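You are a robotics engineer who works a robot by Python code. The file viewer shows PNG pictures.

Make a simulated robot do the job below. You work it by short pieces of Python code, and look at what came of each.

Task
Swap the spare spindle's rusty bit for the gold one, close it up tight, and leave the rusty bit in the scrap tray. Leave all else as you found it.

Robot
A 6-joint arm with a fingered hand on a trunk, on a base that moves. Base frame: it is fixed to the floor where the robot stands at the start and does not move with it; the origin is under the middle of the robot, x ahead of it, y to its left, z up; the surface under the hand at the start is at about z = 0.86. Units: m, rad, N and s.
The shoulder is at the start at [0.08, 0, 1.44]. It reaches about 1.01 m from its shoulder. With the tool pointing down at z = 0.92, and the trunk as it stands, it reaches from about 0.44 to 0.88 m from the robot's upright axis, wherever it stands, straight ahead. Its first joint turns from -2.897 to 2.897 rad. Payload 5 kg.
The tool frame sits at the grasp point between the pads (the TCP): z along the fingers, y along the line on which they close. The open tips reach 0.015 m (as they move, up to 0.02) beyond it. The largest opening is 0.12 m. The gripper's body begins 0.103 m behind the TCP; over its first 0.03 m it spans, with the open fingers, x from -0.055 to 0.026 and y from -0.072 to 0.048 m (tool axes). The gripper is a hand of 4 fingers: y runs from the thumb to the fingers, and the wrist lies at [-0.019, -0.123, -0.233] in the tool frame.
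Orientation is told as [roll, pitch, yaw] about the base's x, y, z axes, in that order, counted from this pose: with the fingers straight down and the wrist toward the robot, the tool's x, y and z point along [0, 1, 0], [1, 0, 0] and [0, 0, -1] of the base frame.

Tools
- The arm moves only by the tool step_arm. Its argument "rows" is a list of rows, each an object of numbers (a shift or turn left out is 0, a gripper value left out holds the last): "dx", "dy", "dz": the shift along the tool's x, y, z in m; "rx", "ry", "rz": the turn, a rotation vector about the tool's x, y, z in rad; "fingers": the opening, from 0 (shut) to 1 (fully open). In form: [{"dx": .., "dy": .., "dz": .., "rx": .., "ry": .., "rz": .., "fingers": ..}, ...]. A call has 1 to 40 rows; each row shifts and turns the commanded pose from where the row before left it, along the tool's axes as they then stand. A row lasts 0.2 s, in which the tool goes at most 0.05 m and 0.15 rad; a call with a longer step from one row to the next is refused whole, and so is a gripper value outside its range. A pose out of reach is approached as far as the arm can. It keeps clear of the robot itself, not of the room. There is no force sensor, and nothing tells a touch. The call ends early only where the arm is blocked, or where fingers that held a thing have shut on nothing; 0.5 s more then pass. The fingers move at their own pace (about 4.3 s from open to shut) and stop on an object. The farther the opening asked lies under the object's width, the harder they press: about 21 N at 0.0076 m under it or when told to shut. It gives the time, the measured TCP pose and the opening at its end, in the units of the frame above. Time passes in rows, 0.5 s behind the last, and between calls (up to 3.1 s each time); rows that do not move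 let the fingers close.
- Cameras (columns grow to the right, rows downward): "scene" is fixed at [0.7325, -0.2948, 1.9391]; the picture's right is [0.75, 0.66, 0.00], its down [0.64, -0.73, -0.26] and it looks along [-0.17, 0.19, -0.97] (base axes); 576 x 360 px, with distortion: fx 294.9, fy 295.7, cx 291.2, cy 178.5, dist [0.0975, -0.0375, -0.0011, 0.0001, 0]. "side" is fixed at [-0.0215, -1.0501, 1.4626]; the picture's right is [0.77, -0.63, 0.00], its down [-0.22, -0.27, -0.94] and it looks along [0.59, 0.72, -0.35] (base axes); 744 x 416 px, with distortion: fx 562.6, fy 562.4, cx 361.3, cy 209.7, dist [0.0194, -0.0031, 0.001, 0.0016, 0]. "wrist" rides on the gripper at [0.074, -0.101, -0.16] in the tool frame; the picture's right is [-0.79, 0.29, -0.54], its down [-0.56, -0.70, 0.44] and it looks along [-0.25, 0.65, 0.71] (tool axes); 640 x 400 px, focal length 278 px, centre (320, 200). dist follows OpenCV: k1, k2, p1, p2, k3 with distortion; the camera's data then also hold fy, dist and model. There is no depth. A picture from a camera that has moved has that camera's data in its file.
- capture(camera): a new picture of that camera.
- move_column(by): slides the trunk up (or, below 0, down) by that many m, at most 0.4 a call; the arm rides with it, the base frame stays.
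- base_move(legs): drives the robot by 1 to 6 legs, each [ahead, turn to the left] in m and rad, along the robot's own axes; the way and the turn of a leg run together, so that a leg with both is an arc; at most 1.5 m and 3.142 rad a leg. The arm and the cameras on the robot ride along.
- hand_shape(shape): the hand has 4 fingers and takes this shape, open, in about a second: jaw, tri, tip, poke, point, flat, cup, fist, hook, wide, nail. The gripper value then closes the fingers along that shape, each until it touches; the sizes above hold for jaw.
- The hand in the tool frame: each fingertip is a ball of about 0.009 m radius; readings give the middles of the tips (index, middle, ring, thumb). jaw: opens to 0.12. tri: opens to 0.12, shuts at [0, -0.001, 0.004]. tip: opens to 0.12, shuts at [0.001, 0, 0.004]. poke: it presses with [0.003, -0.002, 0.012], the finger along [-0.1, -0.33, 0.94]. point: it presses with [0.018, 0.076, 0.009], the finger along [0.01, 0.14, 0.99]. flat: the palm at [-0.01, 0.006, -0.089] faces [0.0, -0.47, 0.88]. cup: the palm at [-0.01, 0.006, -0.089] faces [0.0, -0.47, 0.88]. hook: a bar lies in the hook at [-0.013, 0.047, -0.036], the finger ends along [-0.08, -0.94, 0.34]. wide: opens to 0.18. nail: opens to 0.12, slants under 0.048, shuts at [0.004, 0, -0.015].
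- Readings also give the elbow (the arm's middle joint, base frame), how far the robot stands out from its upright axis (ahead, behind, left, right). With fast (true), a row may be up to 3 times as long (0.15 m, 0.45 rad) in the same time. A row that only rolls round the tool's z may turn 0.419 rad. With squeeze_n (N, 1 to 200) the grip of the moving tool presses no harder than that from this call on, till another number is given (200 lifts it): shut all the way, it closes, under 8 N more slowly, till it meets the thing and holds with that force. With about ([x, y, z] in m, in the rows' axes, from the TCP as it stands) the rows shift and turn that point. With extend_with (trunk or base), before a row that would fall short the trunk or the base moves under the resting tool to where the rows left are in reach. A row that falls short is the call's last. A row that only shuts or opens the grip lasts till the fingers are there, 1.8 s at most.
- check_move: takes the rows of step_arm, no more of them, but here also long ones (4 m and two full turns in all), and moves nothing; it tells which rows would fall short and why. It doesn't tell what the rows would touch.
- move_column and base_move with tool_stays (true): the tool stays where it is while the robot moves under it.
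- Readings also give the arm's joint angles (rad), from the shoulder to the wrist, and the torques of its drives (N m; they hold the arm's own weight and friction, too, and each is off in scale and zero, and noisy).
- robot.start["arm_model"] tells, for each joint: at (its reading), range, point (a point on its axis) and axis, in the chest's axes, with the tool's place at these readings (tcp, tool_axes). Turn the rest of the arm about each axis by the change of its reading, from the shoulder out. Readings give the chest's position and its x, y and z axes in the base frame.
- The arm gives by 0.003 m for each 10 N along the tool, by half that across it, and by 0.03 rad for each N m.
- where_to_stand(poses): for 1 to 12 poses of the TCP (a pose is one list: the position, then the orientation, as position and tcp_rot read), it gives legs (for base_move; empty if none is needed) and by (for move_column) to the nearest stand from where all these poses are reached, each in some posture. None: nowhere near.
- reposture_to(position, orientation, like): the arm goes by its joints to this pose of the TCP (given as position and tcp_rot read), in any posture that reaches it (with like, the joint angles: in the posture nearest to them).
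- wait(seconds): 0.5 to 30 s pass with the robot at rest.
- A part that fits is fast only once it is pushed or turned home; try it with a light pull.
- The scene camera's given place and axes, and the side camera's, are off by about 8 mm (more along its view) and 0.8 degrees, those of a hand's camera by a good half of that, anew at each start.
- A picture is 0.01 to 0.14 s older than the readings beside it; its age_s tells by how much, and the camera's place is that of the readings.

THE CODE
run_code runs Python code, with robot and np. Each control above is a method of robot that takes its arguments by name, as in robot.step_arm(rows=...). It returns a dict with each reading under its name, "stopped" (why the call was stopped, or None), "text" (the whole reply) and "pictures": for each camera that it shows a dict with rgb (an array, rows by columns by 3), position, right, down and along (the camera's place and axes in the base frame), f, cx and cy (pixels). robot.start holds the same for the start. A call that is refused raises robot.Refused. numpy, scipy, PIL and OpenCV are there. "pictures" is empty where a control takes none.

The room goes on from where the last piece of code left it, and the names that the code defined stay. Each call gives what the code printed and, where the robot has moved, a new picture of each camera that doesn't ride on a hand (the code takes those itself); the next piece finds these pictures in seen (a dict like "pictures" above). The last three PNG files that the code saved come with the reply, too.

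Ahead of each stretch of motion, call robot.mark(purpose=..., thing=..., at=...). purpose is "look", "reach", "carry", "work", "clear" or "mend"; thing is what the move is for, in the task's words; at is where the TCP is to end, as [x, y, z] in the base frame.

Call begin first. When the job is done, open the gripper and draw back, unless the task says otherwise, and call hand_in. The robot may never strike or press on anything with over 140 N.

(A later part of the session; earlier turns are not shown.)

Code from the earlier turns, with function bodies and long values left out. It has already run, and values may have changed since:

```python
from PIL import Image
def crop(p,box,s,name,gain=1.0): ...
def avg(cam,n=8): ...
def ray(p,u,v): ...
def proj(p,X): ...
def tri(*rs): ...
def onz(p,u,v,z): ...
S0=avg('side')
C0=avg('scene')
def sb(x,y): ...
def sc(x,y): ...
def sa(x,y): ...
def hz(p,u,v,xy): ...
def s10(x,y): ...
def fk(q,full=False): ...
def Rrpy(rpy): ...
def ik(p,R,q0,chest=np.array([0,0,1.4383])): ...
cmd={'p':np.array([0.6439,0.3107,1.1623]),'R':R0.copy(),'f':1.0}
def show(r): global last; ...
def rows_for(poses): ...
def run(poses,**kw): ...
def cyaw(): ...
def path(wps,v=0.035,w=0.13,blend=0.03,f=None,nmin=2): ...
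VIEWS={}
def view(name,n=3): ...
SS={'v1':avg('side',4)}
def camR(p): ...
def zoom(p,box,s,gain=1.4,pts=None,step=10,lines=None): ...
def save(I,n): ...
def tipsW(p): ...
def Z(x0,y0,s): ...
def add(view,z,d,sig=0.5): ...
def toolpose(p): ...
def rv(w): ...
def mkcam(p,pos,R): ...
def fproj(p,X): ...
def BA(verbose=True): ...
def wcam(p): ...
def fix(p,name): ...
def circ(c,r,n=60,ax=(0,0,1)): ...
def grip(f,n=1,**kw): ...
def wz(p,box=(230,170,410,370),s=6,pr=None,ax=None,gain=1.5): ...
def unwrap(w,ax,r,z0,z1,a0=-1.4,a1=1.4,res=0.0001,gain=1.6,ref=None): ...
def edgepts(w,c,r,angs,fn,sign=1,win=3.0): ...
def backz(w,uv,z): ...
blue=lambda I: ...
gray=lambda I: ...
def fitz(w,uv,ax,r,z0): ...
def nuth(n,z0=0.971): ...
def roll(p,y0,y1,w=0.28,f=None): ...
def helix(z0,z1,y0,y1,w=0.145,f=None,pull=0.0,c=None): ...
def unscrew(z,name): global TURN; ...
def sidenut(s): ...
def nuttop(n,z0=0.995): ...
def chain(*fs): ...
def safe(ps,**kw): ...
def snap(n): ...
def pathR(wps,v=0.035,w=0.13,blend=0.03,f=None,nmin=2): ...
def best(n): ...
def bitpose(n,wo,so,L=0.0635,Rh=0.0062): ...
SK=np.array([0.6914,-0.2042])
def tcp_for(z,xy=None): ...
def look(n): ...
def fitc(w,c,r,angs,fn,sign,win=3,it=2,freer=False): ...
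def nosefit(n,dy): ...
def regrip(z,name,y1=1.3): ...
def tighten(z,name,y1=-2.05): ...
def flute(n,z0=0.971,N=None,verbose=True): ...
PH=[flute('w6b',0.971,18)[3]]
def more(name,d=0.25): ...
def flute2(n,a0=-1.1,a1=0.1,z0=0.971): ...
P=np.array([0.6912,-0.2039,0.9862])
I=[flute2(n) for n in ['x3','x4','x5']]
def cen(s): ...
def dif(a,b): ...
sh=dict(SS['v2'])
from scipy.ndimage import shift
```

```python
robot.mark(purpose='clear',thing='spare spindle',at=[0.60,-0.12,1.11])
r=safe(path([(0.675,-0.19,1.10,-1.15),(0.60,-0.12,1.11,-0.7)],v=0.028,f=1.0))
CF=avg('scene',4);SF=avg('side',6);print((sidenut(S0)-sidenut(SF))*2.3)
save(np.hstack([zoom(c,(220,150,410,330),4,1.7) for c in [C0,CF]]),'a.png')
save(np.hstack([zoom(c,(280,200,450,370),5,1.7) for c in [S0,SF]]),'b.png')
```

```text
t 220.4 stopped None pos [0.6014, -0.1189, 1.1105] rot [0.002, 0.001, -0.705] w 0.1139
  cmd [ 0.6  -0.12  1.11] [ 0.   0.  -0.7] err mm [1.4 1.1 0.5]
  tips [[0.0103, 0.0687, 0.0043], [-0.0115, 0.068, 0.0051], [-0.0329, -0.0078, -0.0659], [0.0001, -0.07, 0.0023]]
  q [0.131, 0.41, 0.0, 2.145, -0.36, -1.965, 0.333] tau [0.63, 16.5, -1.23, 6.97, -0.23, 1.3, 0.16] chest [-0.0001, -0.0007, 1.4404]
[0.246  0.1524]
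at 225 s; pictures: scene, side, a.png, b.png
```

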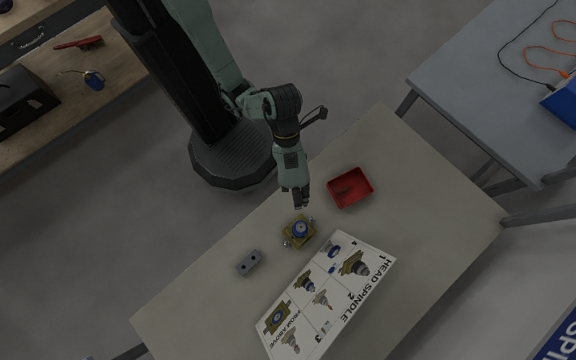

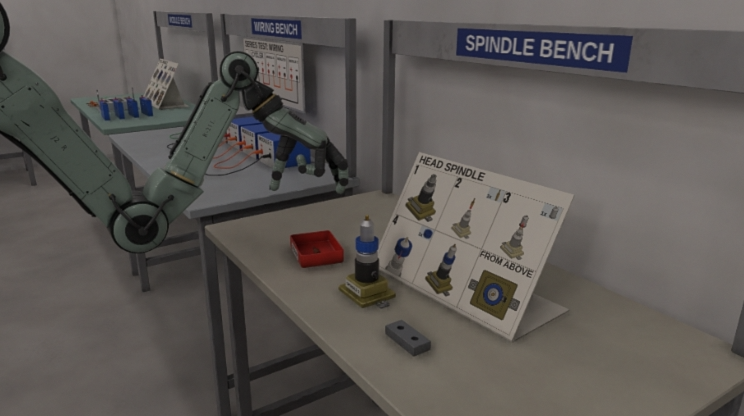

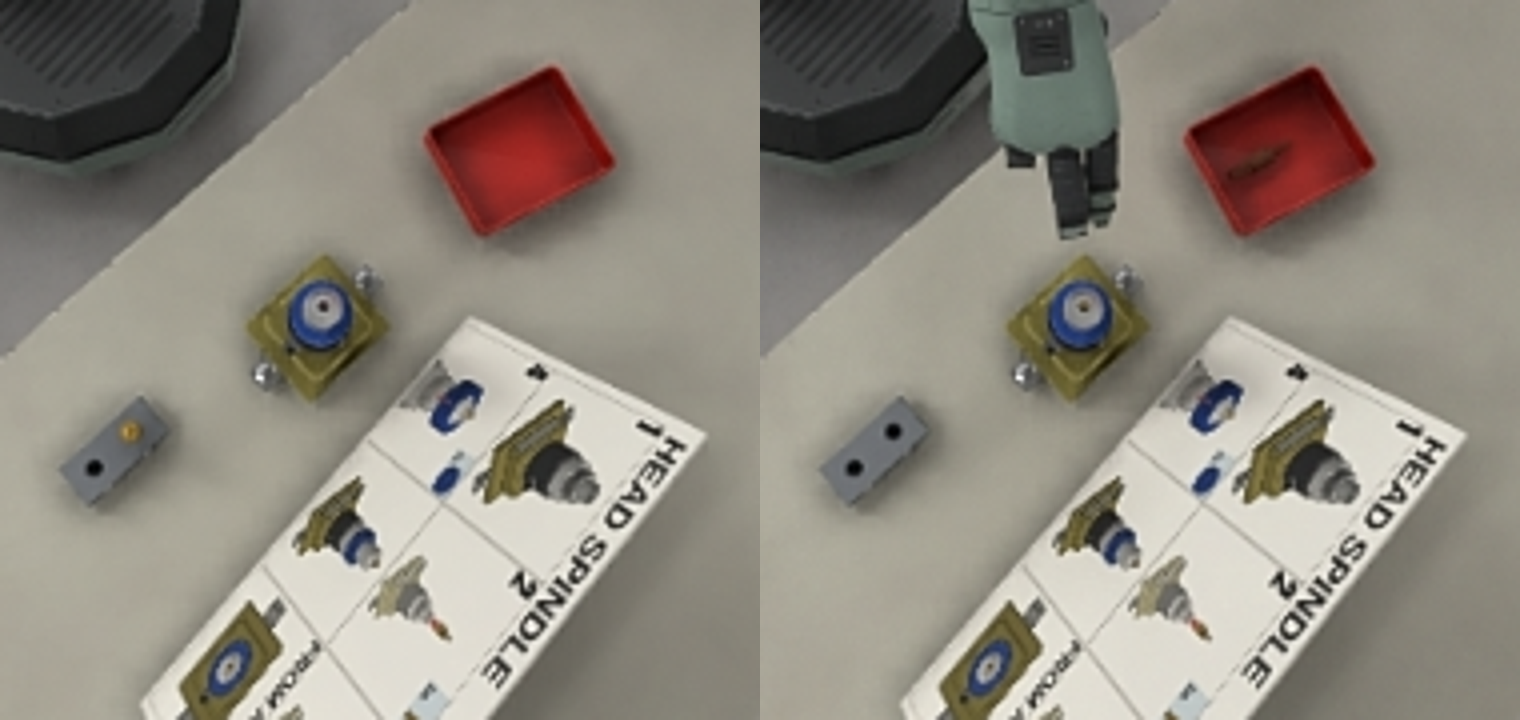

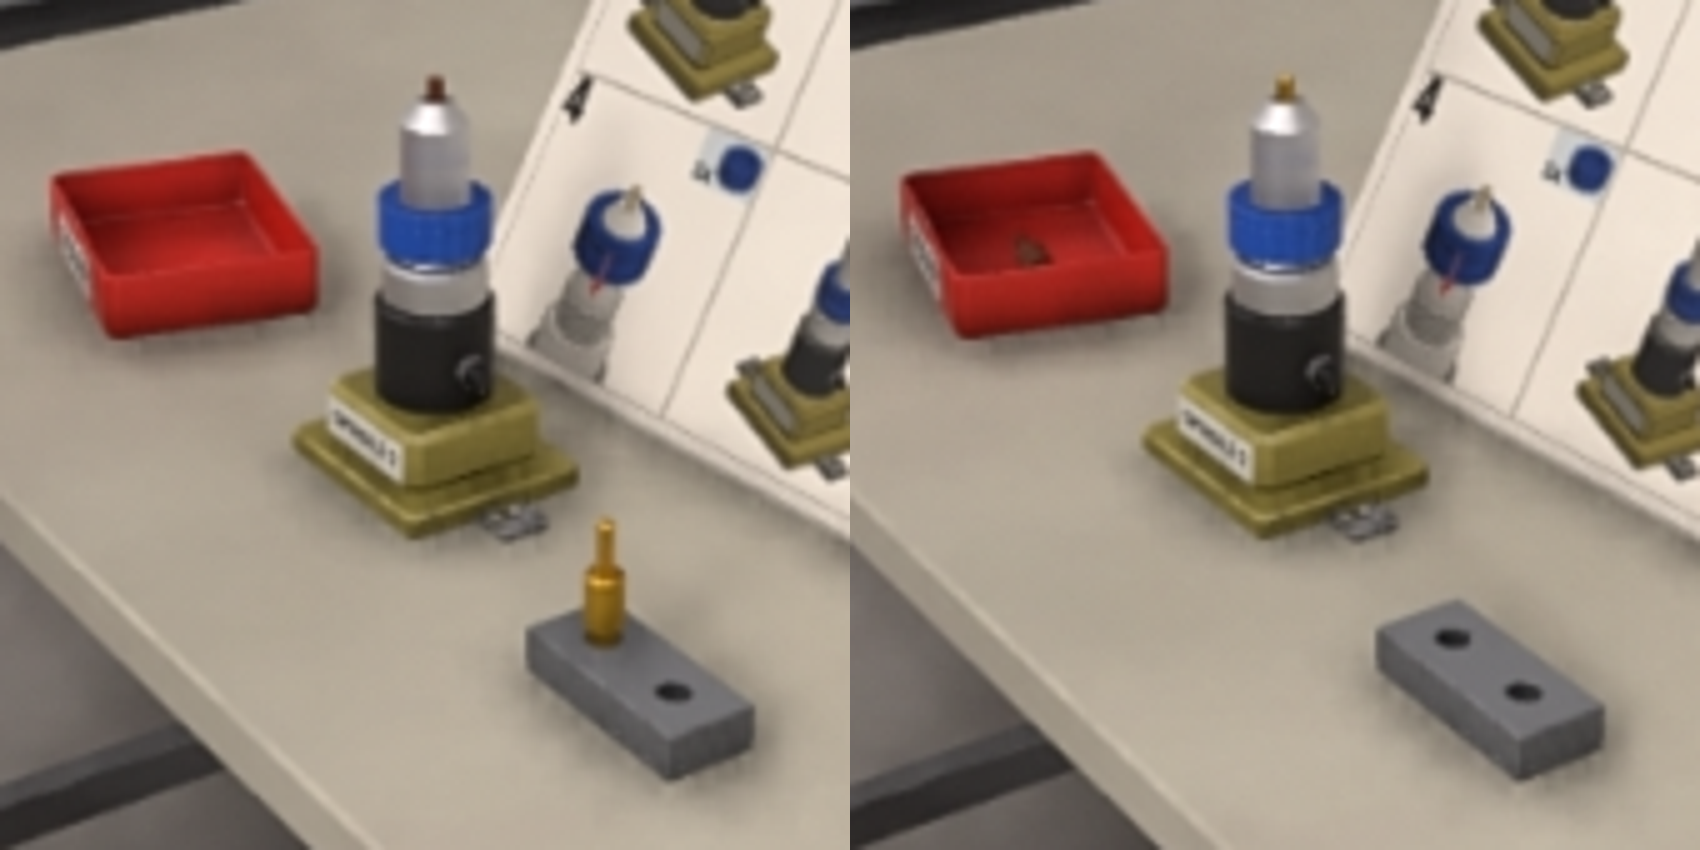

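```python
SF=avg('side',20)
def sh_est(a,b):
    o=[]
    for (r0,r1,c0,c1) in [(233,240,355,360),(233,240,374,379),(239,244,361,373),(249,254,358,376)]:
        A=a['rgb'][...,0];B=b['rgb'][...,0];G=shift(B,(-0.1,0),order=3,mode='nearest')-B
        s=(slice(r0,r1),slice(c0,c1));M=np.c_[G[s].ravel()/0.23,B[s].ravel(),np.ones(B[s].size)]
        o.append(np.linalg.lstsq(M,A[s].ravel(),rcond=None)[0][0])
    return np.array(o)
print('final vs start',sh_est(SF,S0));print('final vs v1',sh_est(SF,SS['v1']));print('y1 vs v2',sh_est(SS['y1'],SS['v2']));print('v1 vs start',sh_est(SS['v1'],S0));print('v2 vs start',sh_est(SS['v2'],S0))
```

```text
final vs start [0.0145 0.0728 0.0242 0.1778]
final vs v1 [0.0714 0.0369 0.0177 0.1171]
y1 vs v2 [-0.0217  0.0912  0.0049  0.1434]
v1 vs start [-0.0589  0.0364  0.0037  0.0502]
v2 vs start [ 0.0333 -0.0451  0.0278  0.0484]
at 234 s; pictures: none, as the robot has not moved
```

Request:
hand_in()

```text
Handed in.
```

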